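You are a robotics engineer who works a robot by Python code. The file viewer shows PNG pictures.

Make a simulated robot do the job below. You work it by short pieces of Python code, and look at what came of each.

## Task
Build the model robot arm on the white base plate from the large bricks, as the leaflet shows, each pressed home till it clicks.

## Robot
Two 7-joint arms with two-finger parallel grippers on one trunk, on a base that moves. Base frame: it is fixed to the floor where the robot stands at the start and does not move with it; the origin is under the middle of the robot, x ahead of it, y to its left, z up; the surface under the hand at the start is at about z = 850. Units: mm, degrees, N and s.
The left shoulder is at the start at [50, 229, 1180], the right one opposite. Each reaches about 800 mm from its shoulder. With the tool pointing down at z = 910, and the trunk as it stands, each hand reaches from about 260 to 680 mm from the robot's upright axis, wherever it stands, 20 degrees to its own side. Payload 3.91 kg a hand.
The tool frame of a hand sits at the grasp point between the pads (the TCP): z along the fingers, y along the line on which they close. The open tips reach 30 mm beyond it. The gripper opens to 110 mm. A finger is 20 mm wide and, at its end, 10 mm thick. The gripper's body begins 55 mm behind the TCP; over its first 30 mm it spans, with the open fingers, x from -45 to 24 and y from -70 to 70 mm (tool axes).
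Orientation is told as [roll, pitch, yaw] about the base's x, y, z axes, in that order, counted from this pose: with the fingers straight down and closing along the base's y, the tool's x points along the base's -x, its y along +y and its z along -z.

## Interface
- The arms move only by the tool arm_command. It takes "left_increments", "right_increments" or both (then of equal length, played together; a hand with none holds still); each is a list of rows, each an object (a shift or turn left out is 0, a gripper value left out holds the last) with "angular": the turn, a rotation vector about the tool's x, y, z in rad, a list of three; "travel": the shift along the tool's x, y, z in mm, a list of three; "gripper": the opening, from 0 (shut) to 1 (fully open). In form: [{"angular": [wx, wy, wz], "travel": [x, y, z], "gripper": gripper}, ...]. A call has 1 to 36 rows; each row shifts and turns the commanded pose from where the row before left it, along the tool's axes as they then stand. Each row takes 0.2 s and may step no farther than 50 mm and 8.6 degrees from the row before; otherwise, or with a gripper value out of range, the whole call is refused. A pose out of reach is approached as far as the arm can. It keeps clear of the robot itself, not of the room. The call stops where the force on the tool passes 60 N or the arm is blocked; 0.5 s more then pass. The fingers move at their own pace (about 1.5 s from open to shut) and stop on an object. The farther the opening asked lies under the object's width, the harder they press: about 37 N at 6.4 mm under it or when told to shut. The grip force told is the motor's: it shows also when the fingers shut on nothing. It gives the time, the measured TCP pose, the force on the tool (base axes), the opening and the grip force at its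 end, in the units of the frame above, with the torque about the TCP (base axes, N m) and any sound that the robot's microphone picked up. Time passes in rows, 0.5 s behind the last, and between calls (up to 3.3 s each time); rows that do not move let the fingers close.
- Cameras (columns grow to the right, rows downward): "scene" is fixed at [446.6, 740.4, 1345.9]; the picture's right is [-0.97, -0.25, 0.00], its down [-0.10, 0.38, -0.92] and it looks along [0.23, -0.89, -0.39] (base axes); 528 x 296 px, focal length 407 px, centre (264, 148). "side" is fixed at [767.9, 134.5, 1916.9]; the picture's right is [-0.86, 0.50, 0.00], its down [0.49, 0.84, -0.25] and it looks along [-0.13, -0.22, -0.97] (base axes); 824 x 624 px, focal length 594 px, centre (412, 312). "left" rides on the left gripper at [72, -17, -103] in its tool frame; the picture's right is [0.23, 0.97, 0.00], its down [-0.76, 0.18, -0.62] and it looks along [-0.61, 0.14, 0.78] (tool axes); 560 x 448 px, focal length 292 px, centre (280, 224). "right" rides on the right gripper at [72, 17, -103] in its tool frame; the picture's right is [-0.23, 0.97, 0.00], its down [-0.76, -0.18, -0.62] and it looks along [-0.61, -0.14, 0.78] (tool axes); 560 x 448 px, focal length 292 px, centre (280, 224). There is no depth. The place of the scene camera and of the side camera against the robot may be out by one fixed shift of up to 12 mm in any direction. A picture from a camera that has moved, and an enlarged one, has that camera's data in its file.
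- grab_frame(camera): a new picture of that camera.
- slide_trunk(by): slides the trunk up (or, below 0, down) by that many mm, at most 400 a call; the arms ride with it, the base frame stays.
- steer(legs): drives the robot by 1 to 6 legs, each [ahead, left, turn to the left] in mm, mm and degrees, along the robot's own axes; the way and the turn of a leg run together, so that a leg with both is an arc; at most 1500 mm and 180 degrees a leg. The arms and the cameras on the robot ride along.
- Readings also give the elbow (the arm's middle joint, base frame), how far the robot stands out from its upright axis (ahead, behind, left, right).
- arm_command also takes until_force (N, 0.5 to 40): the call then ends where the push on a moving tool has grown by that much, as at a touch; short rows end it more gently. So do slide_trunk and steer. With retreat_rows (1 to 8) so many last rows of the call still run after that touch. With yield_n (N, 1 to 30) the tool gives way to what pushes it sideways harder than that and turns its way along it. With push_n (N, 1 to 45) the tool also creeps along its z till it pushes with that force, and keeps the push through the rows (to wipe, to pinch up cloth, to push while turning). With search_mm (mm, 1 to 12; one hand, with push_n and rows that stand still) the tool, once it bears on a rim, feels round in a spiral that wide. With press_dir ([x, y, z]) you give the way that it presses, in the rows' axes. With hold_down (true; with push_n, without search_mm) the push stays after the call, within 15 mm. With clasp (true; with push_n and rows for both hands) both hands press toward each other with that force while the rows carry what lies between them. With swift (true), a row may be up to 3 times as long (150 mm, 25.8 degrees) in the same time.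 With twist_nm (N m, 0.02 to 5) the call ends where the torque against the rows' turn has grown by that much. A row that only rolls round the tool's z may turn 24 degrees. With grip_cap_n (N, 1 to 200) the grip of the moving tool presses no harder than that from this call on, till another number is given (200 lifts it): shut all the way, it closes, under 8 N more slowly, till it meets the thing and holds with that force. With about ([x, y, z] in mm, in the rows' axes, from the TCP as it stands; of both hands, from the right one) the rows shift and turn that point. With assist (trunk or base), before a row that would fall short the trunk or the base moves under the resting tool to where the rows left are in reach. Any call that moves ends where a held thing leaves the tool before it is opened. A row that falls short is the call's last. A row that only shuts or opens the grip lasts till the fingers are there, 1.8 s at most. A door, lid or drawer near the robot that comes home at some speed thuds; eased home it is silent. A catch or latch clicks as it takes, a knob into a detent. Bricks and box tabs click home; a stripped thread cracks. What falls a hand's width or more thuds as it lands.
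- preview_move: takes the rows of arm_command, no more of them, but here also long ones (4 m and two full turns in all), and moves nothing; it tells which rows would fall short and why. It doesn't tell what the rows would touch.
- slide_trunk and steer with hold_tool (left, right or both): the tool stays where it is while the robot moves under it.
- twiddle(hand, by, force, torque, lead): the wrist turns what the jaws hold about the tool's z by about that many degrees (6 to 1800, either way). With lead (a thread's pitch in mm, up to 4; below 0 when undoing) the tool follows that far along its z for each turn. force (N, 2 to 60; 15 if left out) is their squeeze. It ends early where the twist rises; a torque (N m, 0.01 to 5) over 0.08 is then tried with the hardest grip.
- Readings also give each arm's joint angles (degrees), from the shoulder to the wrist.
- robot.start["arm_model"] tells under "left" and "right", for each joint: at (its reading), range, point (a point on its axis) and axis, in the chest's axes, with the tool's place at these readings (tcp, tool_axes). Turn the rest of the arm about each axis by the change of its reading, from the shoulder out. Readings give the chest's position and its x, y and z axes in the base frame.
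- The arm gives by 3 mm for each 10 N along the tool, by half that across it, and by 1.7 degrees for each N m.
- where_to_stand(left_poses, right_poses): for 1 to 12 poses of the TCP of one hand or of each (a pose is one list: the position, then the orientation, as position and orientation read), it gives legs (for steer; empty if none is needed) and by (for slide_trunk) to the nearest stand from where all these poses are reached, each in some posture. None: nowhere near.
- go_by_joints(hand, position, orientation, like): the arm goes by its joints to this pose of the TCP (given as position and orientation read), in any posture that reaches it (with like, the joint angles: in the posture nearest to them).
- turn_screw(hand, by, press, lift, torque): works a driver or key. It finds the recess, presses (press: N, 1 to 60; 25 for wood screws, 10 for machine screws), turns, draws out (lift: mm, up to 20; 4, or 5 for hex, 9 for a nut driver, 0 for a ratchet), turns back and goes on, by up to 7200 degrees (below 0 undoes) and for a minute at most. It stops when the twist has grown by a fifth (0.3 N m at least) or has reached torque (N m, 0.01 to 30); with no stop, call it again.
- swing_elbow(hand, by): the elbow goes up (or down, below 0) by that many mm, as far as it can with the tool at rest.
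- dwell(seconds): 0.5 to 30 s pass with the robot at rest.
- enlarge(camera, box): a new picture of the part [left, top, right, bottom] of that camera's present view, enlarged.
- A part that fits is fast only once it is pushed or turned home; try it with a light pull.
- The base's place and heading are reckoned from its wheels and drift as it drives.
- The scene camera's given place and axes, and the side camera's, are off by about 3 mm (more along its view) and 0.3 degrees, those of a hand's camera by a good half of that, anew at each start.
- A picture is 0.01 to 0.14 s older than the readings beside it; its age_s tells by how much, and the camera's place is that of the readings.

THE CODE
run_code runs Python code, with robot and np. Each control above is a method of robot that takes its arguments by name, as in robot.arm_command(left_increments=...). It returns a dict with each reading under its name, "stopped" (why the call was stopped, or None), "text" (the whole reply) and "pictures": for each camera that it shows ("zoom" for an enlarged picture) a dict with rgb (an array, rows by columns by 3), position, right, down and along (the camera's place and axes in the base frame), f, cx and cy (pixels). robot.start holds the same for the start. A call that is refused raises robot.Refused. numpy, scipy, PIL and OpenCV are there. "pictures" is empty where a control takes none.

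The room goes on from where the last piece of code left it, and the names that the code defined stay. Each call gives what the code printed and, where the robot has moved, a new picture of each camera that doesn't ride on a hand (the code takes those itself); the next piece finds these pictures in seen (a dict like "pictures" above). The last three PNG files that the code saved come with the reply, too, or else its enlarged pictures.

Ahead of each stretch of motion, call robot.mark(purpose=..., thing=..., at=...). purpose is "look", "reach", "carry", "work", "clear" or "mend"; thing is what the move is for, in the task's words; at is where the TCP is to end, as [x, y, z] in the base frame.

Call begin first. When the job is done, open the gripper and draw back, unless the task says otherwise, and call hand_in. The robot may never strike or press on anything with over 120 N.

Request:
begin()

```text
The code runs in /workdir/runs/start0.
t: 0.0
left_position: [463.1, 126.6, 1181.3]
left_orientation: [0.0, -0.1, 0.1]
left_contact_force: [-0.5, 0.4, -0.2]
left_moment: [-0.03, -0.01, 0.03]
left_finger_gap: 110.3
left_grasp_force: 0.0
left_joint angles: [126.3, 29.0, -106.3, 87.9, -58.9, 93.8, -124.5]
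left_elbow: [277.5, 363.5, 1343.6]
right_position: [457.3, -286.9, 1098.1]
right_orientation: [-0.1, 0.0, 0.0]
right_contact_force: [-0.1, -0.3, -0.1]
right_moment: [0.0, 0.0, -0.02]
right_finger_gap: 109.9
right_grasp_force: 0.1
right_joint angles: [86.8, 54.2, -65.9, 99.2, -88.3, 111.6, -135.0]
right_elbow: [246.3, -471.3, 1177.5]
trunk travel left (down, up): [-400.0, 103.0]
robot x, y, heading: [-2.3, -1.2, -0.2]
stands out: [510.0, 295.0, 432.0, 540.0]
chest position: [-1.1, 0.2, 1179.3]
chest axes: [[1.0, 0.0, 0.0], [0.0, 1.0, 0.0], [0.0, 0.0, 1.0]]
at 0 s; pictures: scene, side
```

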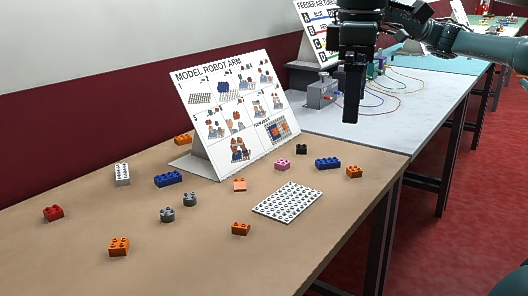

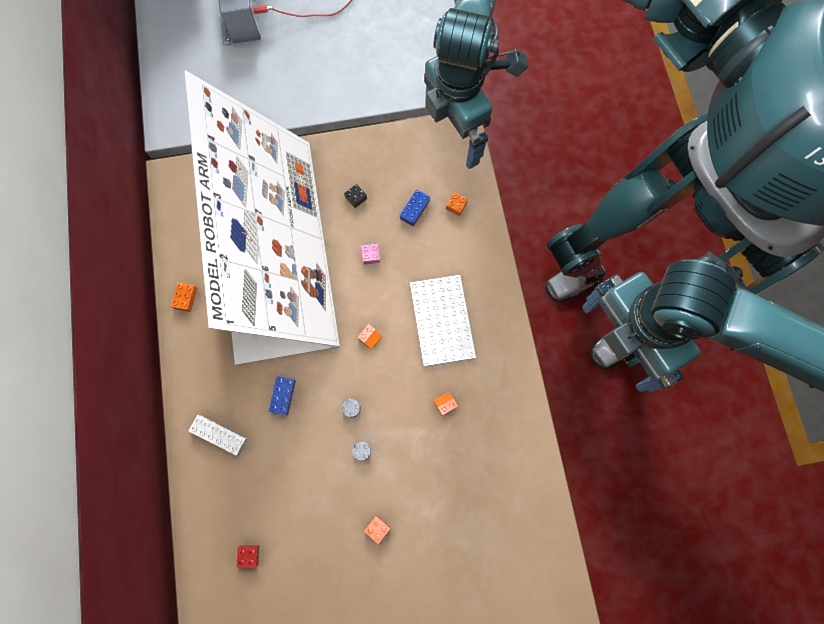

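```python
from PIL import Image
import cv2
print(robot.start.keys())
print(robot.start['arm_model'])
def save(p,name,scale=1):
    im=Image.fromarray(p['rgb'] if isinstance(p,dict) else p)
    if scale!=1: im=im.resize((int(im.width*scale),int(im.height*scale)),Image.LANCZOS)
    im.save(name)
r=robot.enlarge(camera='scene',box=[160,40,310,190]); print(r['text']); z=r['pictures']['zoom']; print(z['rgb'].shape); save(z,'a.png')
r=robot.enlarge(camera='side',box=[170,60,350,360]); z=r['pictures']['zoom']; print(z['rgb'].shape); save(z,'b.png')
```

```text
dict_keys(['stopped', 'text', 't', 'left_position', 'left_orientation', 'left_contact_force', 'left_moment', 'left_finger_gap', 'left_grasp_force', 'left_joint angles', 'left_elbow', 'right_position', 'right_orientation', 'right_contact_force', 'right_moment', 'right_finger_gap', 'right_grasp_force', 'right_joint angles', 'right_elbow', 'trunk travel left (down, up)', 'robot x, y, heading', 'stands out', 'chest position', 'chest axes', 'pictures', 'arm_model'])
{'left': {'at': [126.32, 29.03, -106.35, 87.92, -58.9, 93.84, -124.55], 'range': [[-66.0, 170.0], [-23.0, 147.0], [-147.0, 147.0], [2.0, 144.0], [-164.0, 164.0], [-115.0, 115.0], [-172.0, 172.0]], 'point': [[50.0, 164.6, 0.0], [50.0, 229.0, 0.0], [115.5, 274.1, 48.2], [279.2, 362.6, 161.5], [347.4, 294.1, 178.4], [463.0, 126.7, 192.2], [463.1, 126.6, 137.2]], 'axis': [[0.0, -1.0, 0.0], [-0.5923, 0.0, 0.8057], [-0.7045, -0.4852, -0.5179], [0.4584, 0.2461, -0.854], [-0.567, 0.8209, -0.0678], [0.8228, 0.5684, 0.0005], [-0.0009, 0.0004, 1.0]], 'slides': [False, False, False, False, False, False, False], 'tcp': [463.2, 126.6, 2.2], 'tool_axes': [[-1.0, -0.0016, -0.0009], [-0.0016, 1.0, -0.0004], [0.0009, -0.0004, -1.0]]}, 'right': {'at': [86.84, 54.17, -65.87, 99.17, -88.35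, 111.57, -135.05], 'range': [[-66.0, 170.0], [-23.0, 147.0], [-147.0, 147.0], [2.0, 144.0], [-164.0, 164.0], [-115.0, 115.0], [-172.0, 172.0]], 'point': [[50.0, -164.6, 0.0], [50.0, -229.0, 0.0], [104.4, -304.4, -3.0], [246.4, -469.6, -2.6], [323.6, -420.9, 33.2], [457.9, -286.9, 108.2], [457.9, -286.9, 53.2]], 'axis': [[0.0, -1.0, 0.0], [-0.0551, 0.0, -0.9985], [0.5846, -0.8107, -0.0322], [-0.2807, -0.2393, 0.9295], [0.6584, 0.6567, 0.3679], [-0.7062, 0.708, 0.0001], [0.0001, 0.0003, -1.0]], 'slides': [False, False, False, False, False, False, False], 'tcp': [457.9, -286.9, -81.8], 'tool_axes': [[-1.0, 0.0004, -0.0001], [0.0004, 1.0, 0.0003], [0.0001, 0.0003, -1.0]]}}
1.97 times; it has an f, cx and cy of its own
(296, 528, 3)
(624, 824, 3)
at 0 s; pictures: a.png, b.png
```

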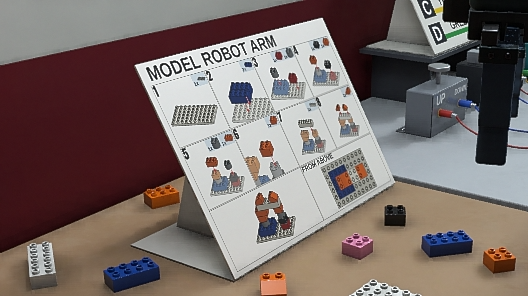

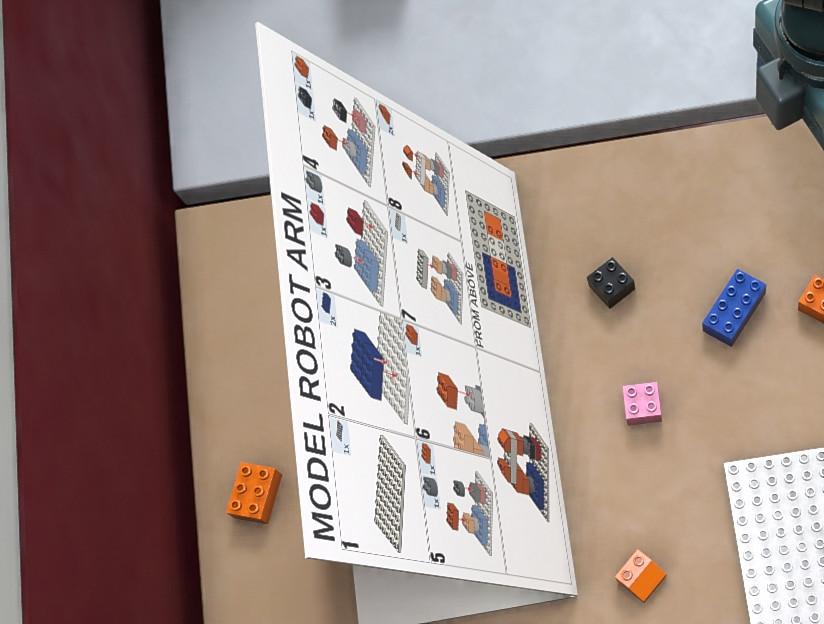

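```python
r=robot.enlarge(camera='scene',box=[170,58,258,107]); z=r['pictures']['zoom']; save(z,'a.png',2)
r=robot.grab_frame(camera='left'); L0=r['pictures']['left']; save(L0,'b.png',1.5); print({k:v for k,v in L0.items() if k!='rgb'})
r=robot.grab_frame(camera='right'); R0=r['pictures']['right']; save(R0,'c.png',1.5)
```

```text
{'position': array([ 391.4,  110. , 1284.7]), 'right': array([-2.297e-01,  9.733e-01,  6.000e-04]), 'down': array([0.761 , 0.1792, 0.6235]), 'along': array([ 0.6067,  0.1437, -0.7818]), 'f': 292.2, 'cx': 280.0, 'cy': 224.0, 'age_s': 0.056}
at 0 s; pictures: a.png, b.png, c.png
```

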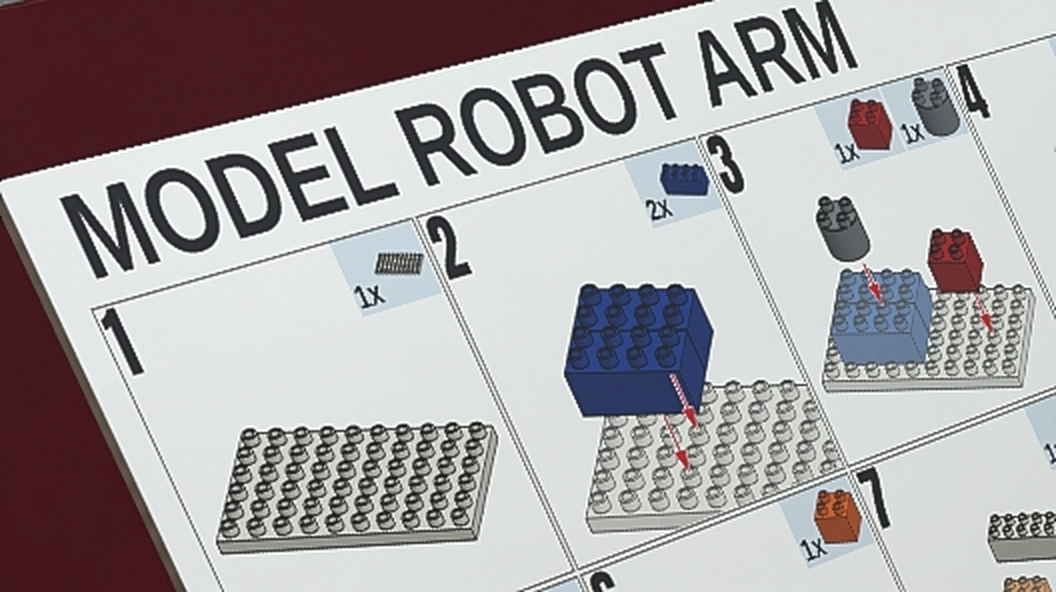

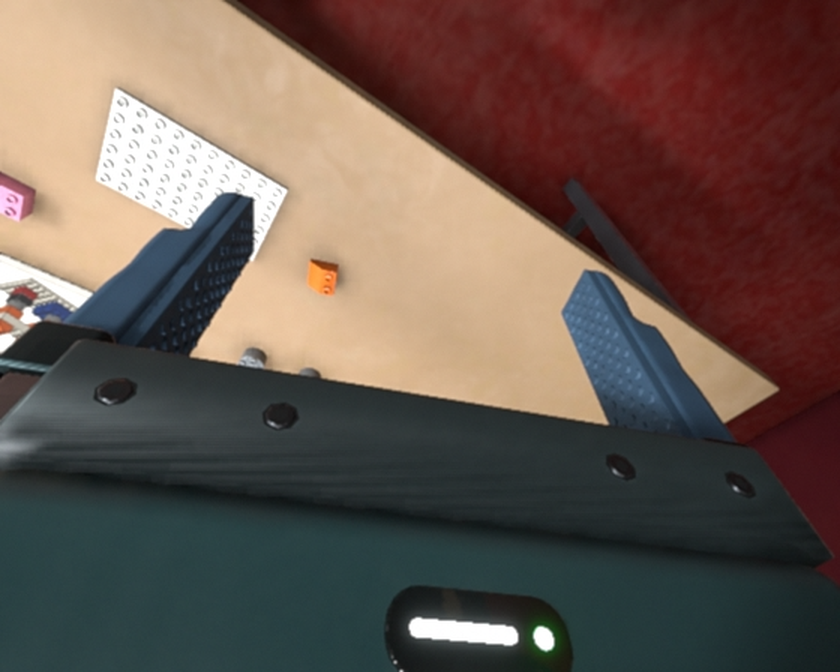

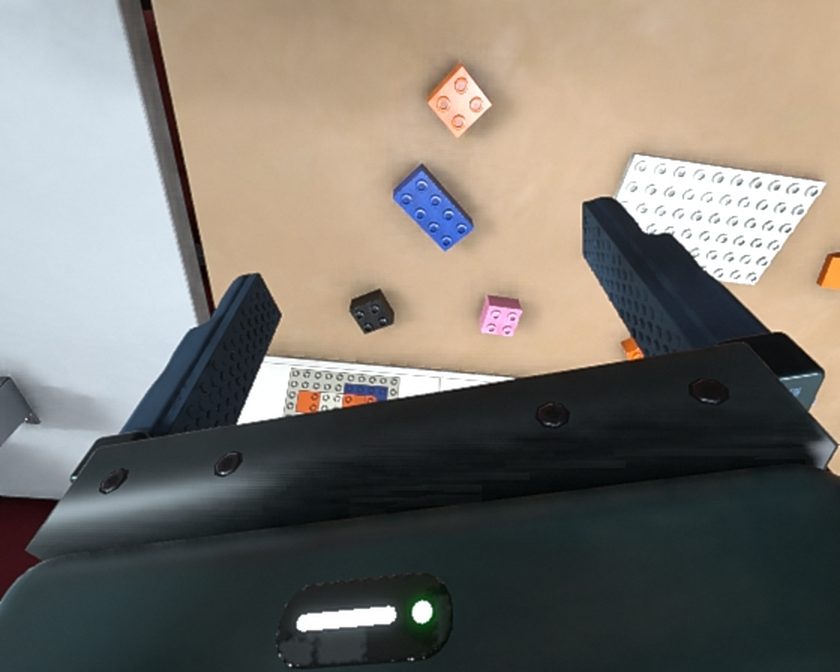

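```python
def unit(v): v=np.array(v,float); return v/np.linalg.norm(v)
def ray(p,u,v):
    return unit(np.array(p['along'])+np.array(p['right'])*(u-p['cx'])/p['f']+np.array(p['down'])*(v-p['cy'])/p['f'])
def onz(p,u,v,z):
    d=ray(p,u,v); o=np.array(p['position'],float); return o+d*(z-o[2])/d[2]
def proj(p,X):
    X=np.array(X,float)-np.array(p['position']); 
    z=X@np.array(p['along']); return np.stack([p['cx']+p['f']*(X@np.array(p['right']))/z,p['cy']+p['f']*(X@np.array(p['down']))/z],-1)
def tri(obs):
    A=np.zeros((3,3));b=np.zeros(3)
    for p,u,v in obs:
        d=ray(p,u,v);M=np.eye(3)-np.outer(d,d);A+=M;b+=M@np.array(p['position'])
    X=np.linalg.solve(A,b)
    return X,[np.round(proj(p,X)-[u,v],1) for p,u,v in obs]
SC=robot.start['pictures']['scene']; SI=robot.start['pictures']['side']
def mosaic(cam,box,S=6):
    P=robot.start['pictures'][cam]; H,W=P['rgb'].shape[:2]
    w,h=W/S,H/S
    x0,y0,x1,y1=box
    out=np.zeros((int((y1-y0)*S),int((x1-x0)*S),3),np.uint8)
    y=y0
    while y<y1:
        x=x0
        while x<x1:
            xa=min(x,W-w); ya=min(y,H-h)
            z=robot.enlarge(camera=cam,box=[xa,ya,xa+w,ya+h])['pictures']['zoom']
            s=z['f']/P['f']
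            # pixel u of zoom -> P pixel: (u-cx)/s+Pcx -> out
            M=np.array([[S/s,0,S*(P['cx']-z['cx']/s-x0)],[0,S/s,S*(P['cy']-z['cy']/s-y0)]])
            im=cv2.warpAffine(z['rgb'],M,(out.shape[1],out.shape[0]),flags=cv2.INTER_CUBIC)
            m=cv2.warpAffine(np.full(z['rgb'].shape[:2],255,np.uint8),M,(out.shape[1],out.shape[0]))==255
            m=cv2.erode(m.astype(np.uint8),np.ones((5,5)))>0
            out[m]=im[m]
            x+=w-3
        y+=h-3
    q=dict(P); q['rgb']=out; q['f']=P['f']*S; q['cx']=(P['cx']-x0)*S; q['cy']=(P['cy']-y0)*S
    return q
M1=mosaic('scene',[164,44,308,186]); save(M1,'a.png')
M2=mosaic('side',[180,64,346,354]); save(M2,'b.png')
z=robot.enlarge(camera='scene',box=[170,58,258,107])['pictures']['zoom'];print({k:v for k,v in z.items() if k!='rgb'})
```

```text
{'position': array([ 446.6,  740.4, 1345.9]), 'right': array([-0.9692, -0.2463,  0.    ]), 'down': array([-0.0973,  0.3827, -0.9187]), 'along': array([ 0.2263, -0.8904, -0.3949]), 'f': 2439.8, 'cx': 564.0, 'cy': 541.0, 'age_s': 0.045}
at 0 s; pictures: a.png, b.png
```

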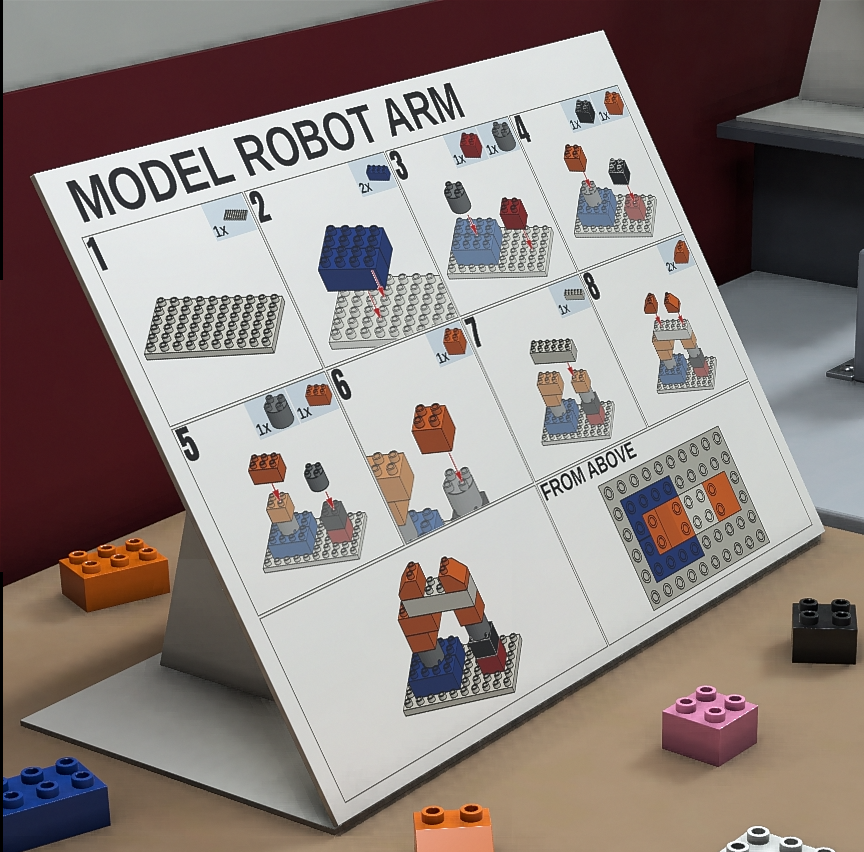

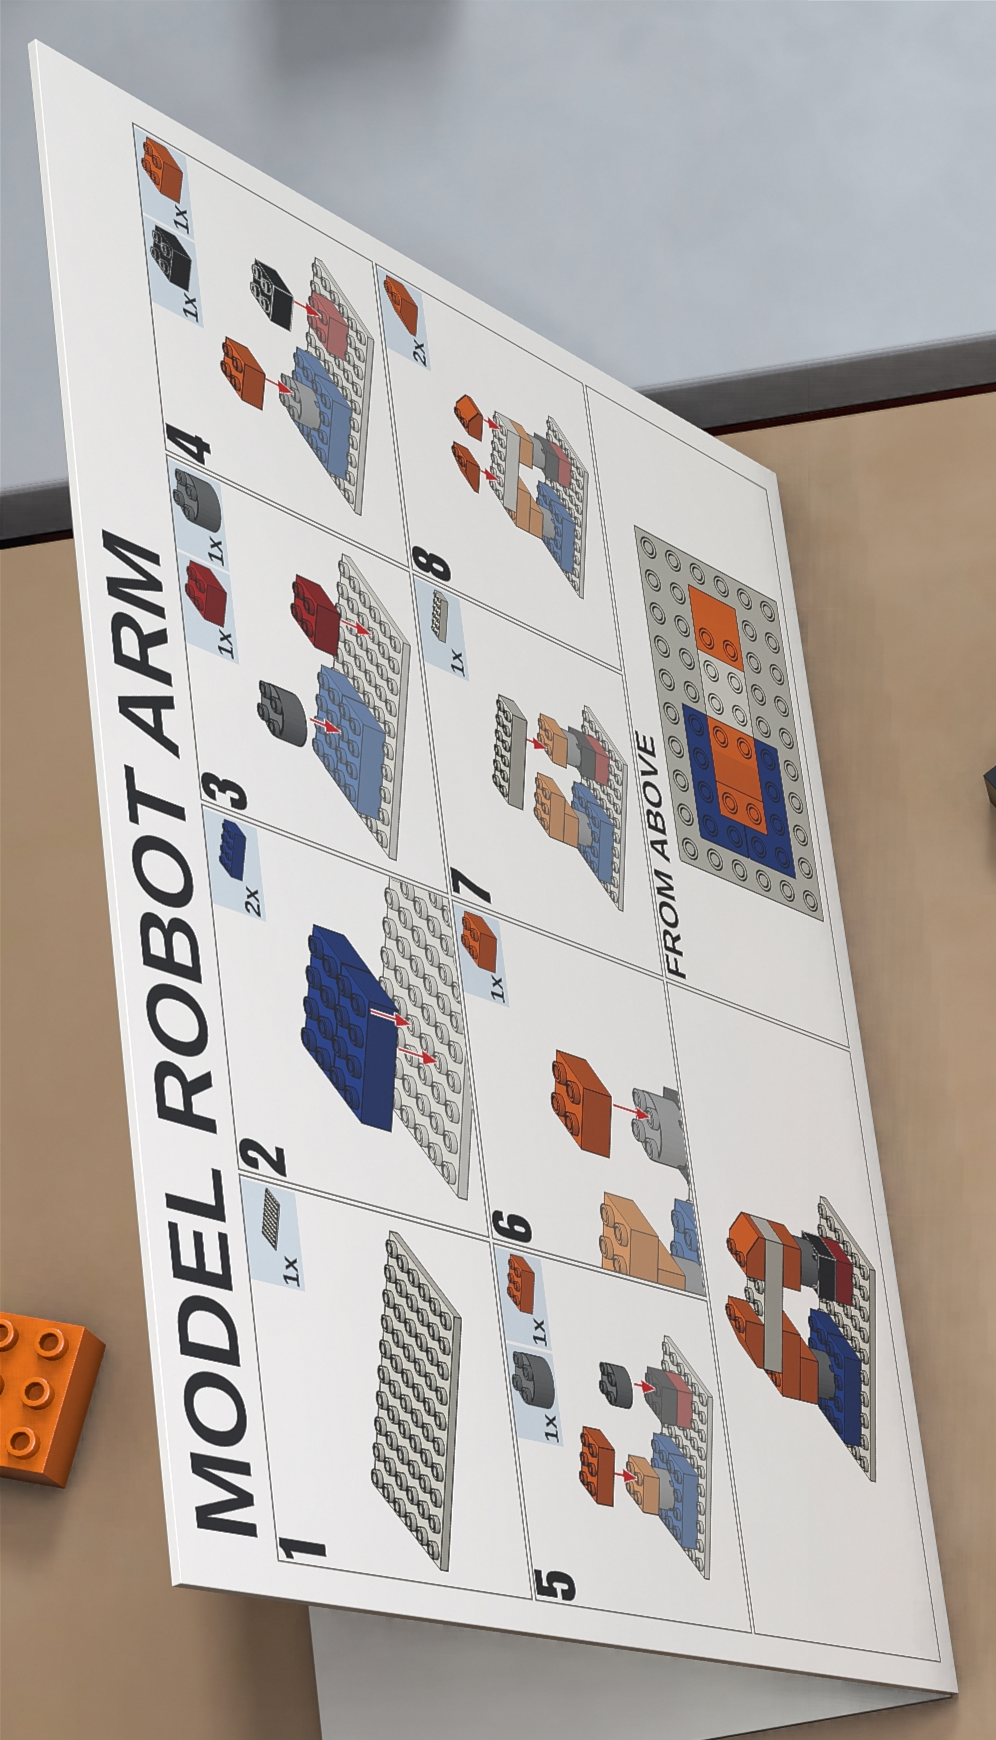

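```python
c1=[(35,174),(604,31),(822,527),(338,824)]
c2=[(180,1586),(36,40),(776,473),(958,1693)]
for a,b in zip(c1,c2): print(tri([(M1,*a),(M2,*b)]))
W,H=2400,1700
dst=np.float32([(0,0),(W,0),(W,H),(0,H)])
R1=cv2.warpPerspective(M1['rgb'],cv2.getPerspectiveTransform(np.float32(c1),dst),(W,H),flags=cv2.INTER_CUBIC)
R2=cv2.warpPerspective(M2['rgb'],cv2.getPerspectiveTransform(np.float32(c2),dst),(W,H),flags=cv2.INTER_CUBIC)
save(R2[180:1200,:1250],'a.png');save(R2[180:1200,1150:],'b.png');save(R2[1100:,200:2200],'c.png',0.9)
```

```text
(array([ 915.40586453, -165.47199361, 1120.08171831]), [array([ 1.9, -0.1]), array([-2. ,  2.9])])
(array([ 772.45838537, -556.10766296, 1120.18446355]), [array([ 2.5, -0.6]), array([-3.4,  4.4])])
(array([ 633.83098339, -502.40963018,  867.07004761]), [array([ 5.2, -1.3]), array([-5.9,  7. ])])
(array([ 775.50779643, -113.99231936,  863.94469446]), [array([ 4.3, -0.7]), array([-3.6,  4.9])])
at 0 s; pictures: a.png, b.png, c.png
```

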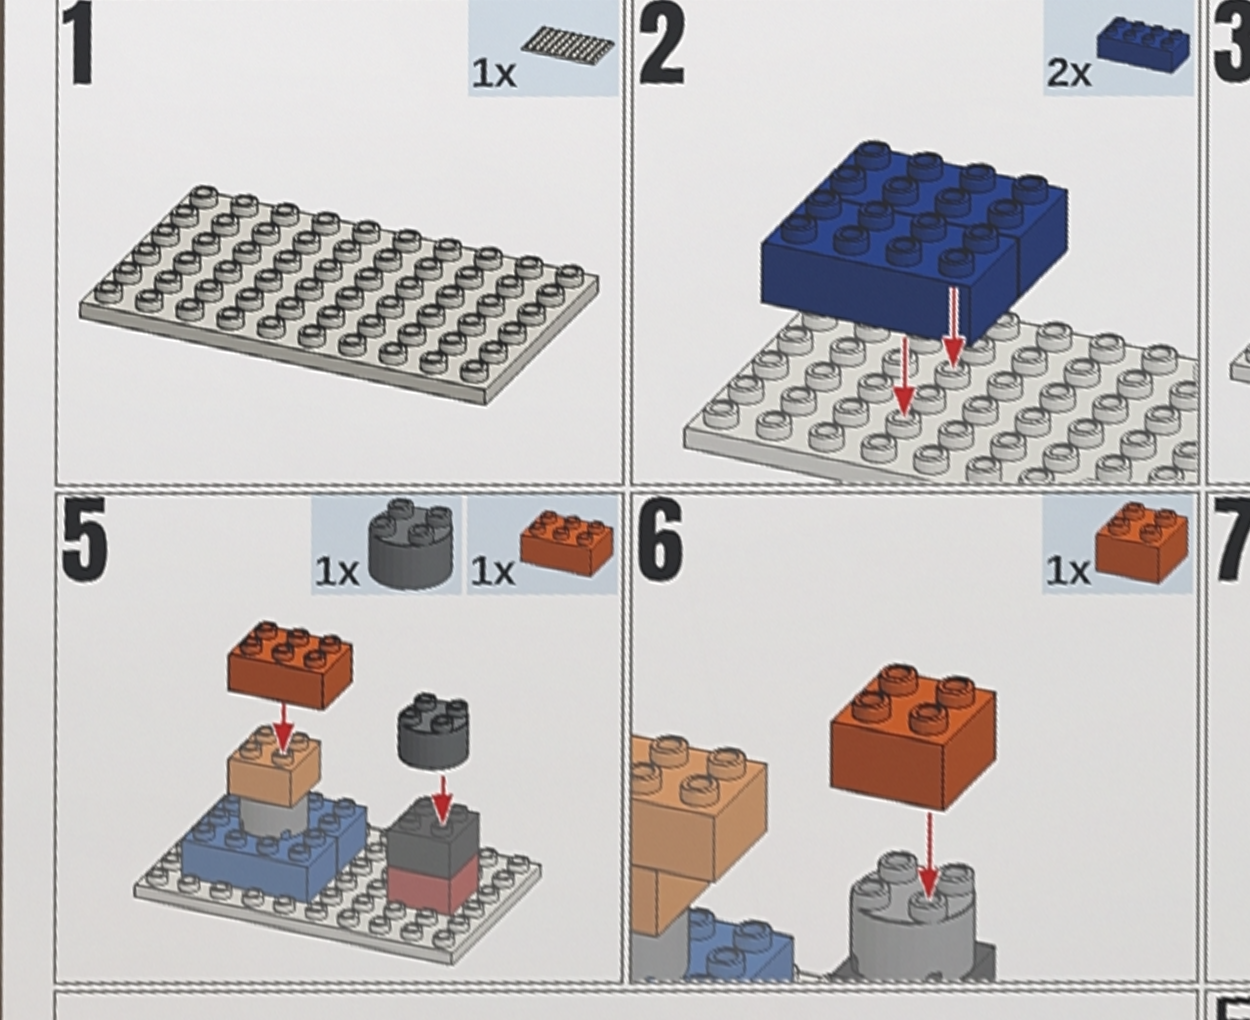

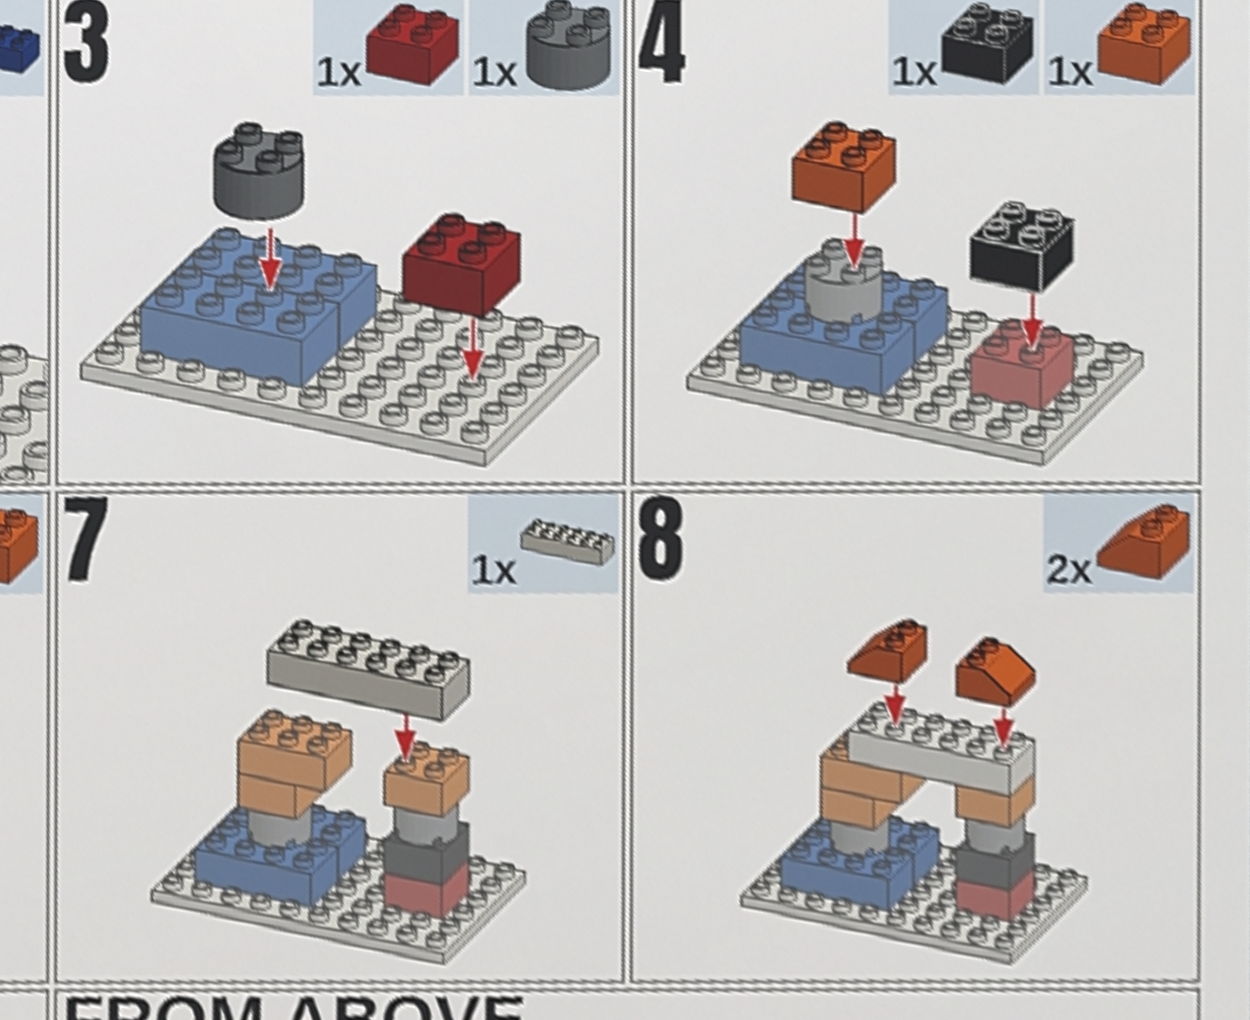

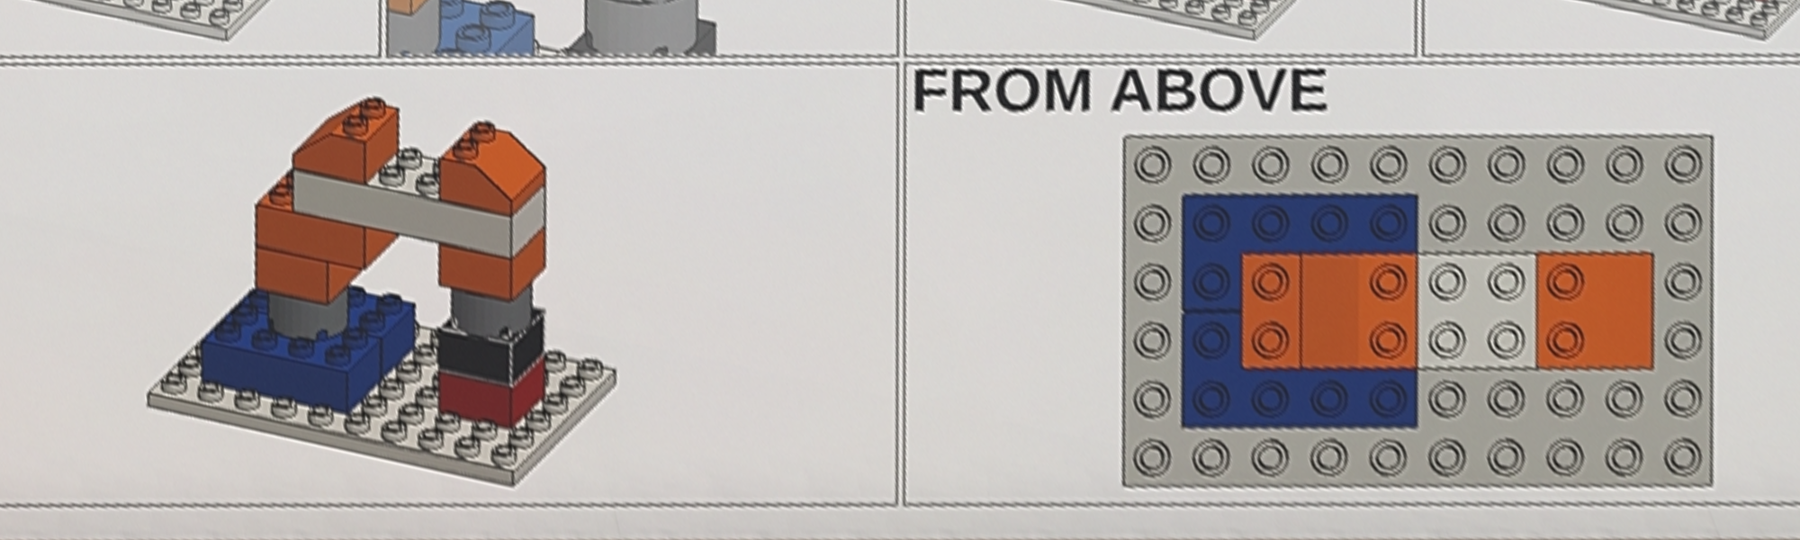

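```python
T1=mosaic('side',[335,170,490,380]); save(T1,'a.png')
T2=mosaic('side',[165,270,470,580]); save(T2,'b.png',0.8)
T3=mosaic('scene',[30,125,375,270]); save(T3,'c.png')
```

```text
at 0 s; pictures: a.png, b.png
```

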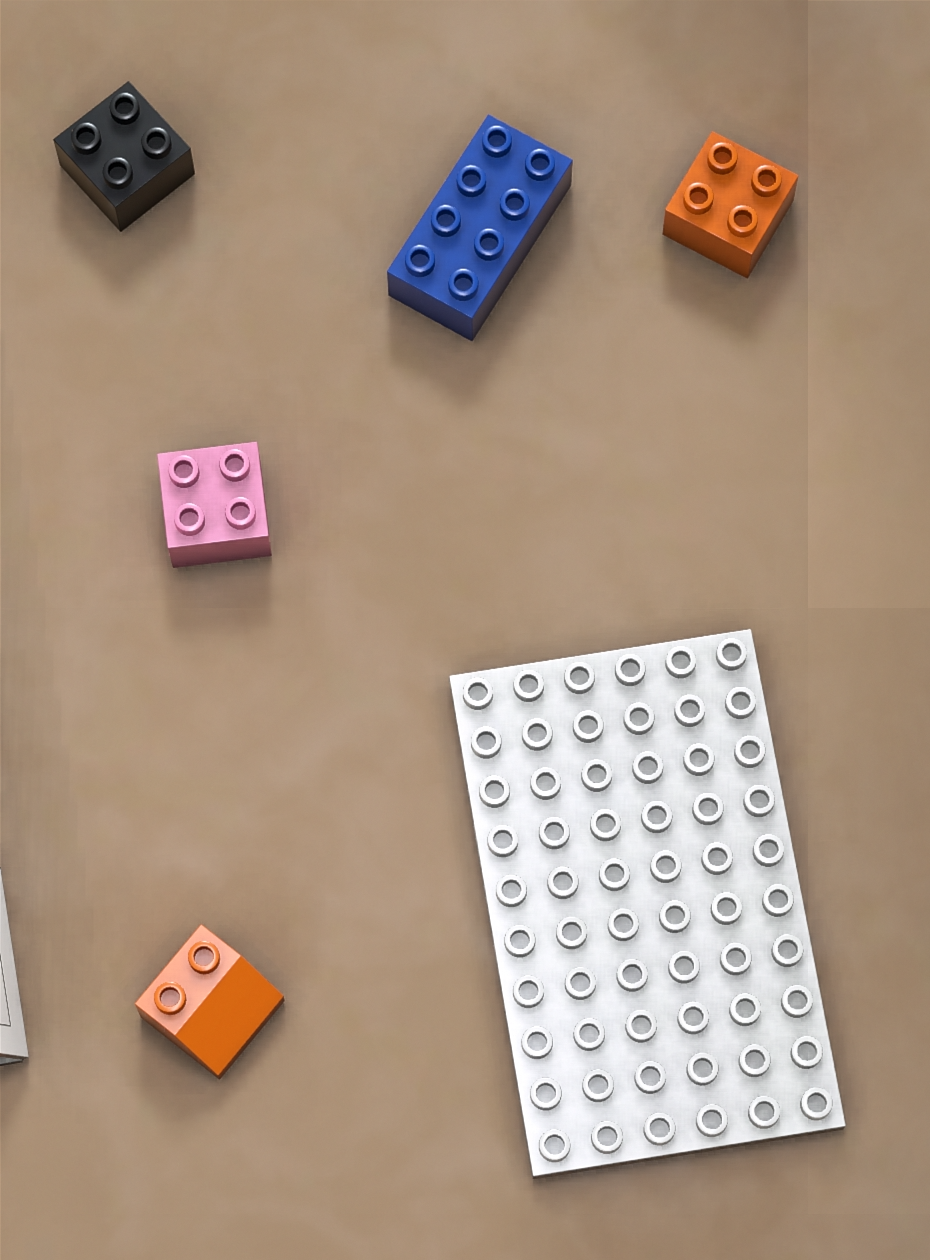

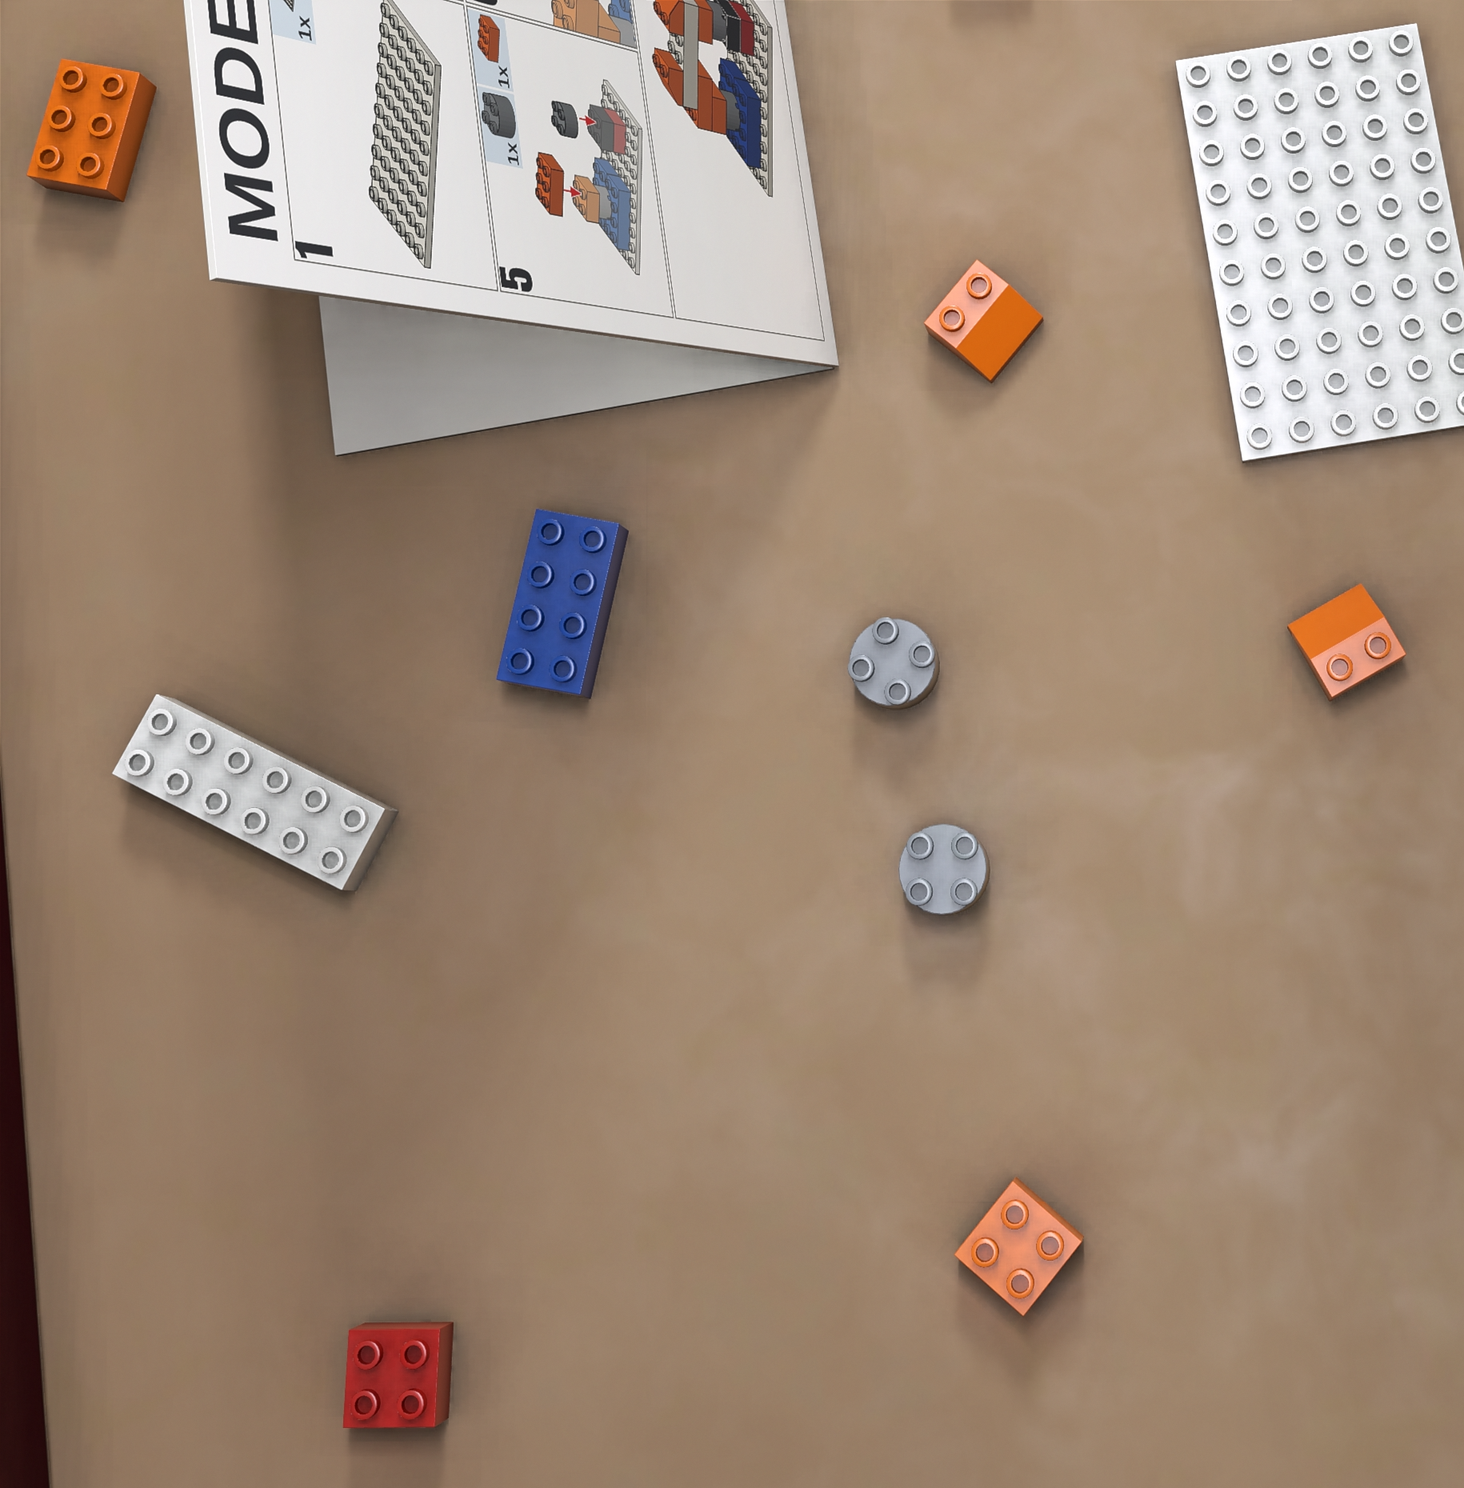

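View /workdir/runs/start0/c.png

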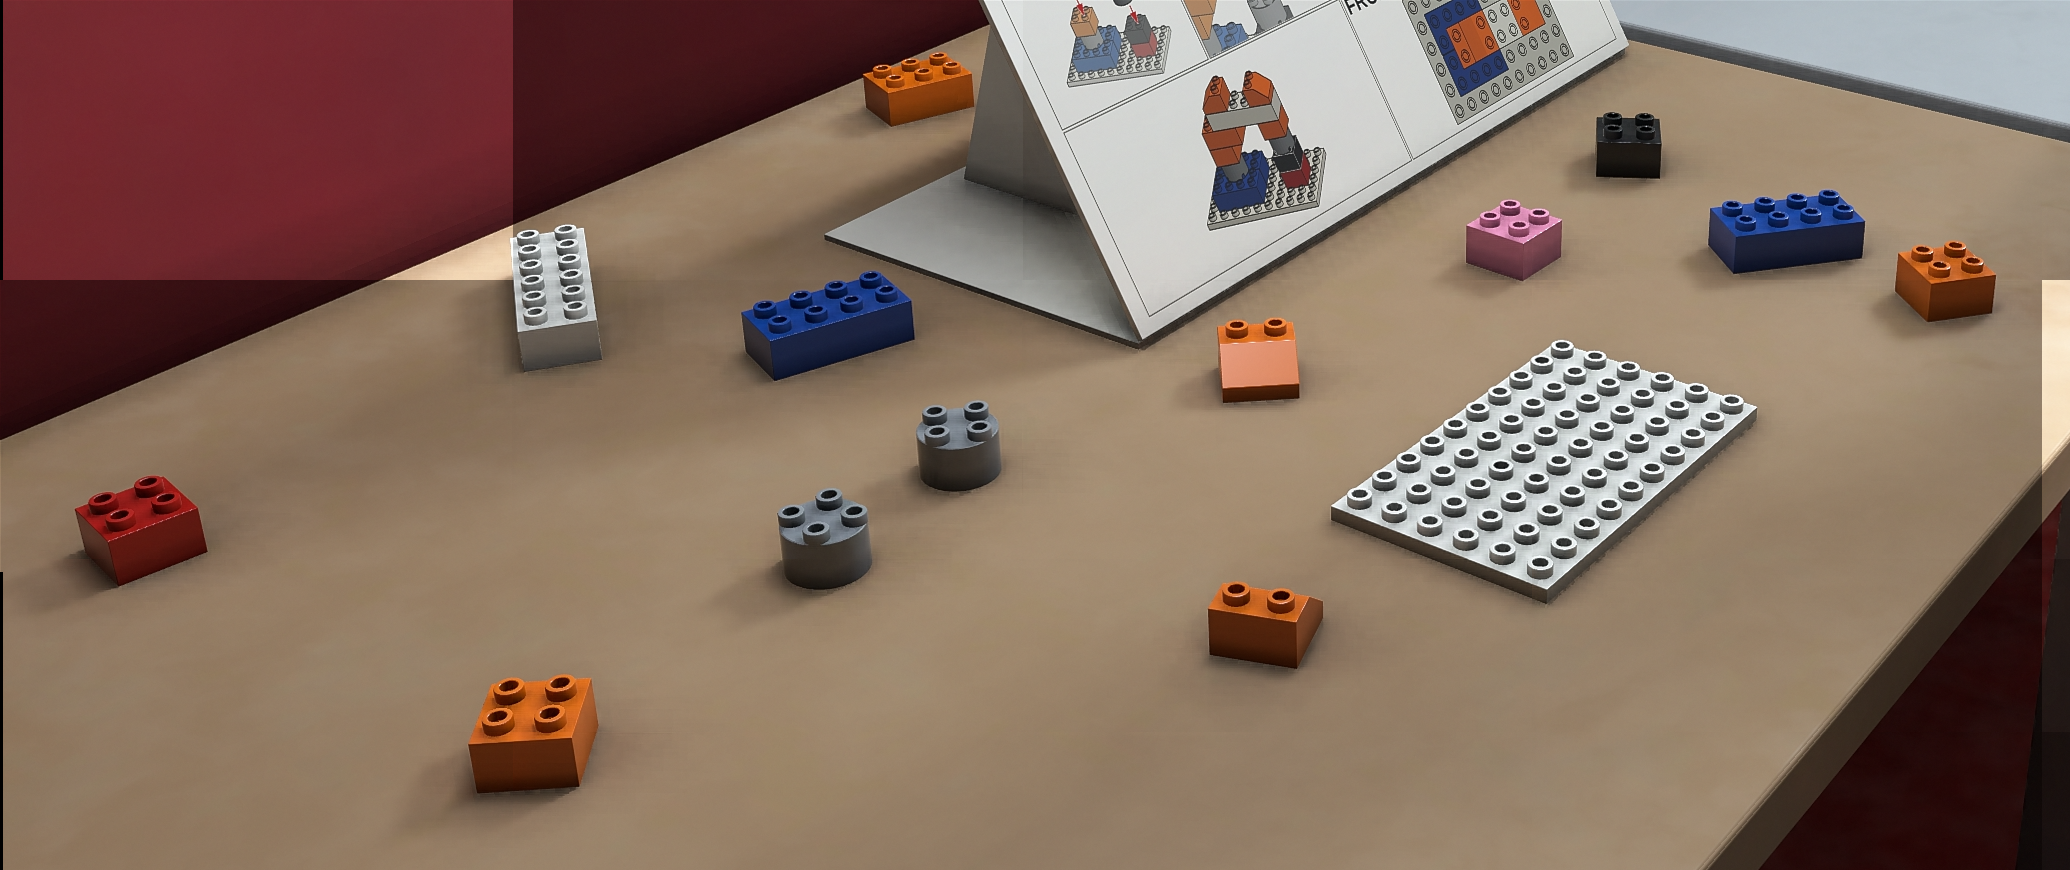

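```python
def zoom(cam,box): return robot.enlarge(camera=cam,box=box)['pictures']['zoom']
ZR1=zoom('right',[220,30,420,230]); save(ZR1,'a.png',2)
ZR2=zoom('right',[400,80,560,208]); save(ZR2,'b.png',2)
ZL1=zoom('left',[50,50,250,210]); save(ZL1,'d.png',2)
```

```text
at 0 s; pictures: a.png, b.png, d.png
```

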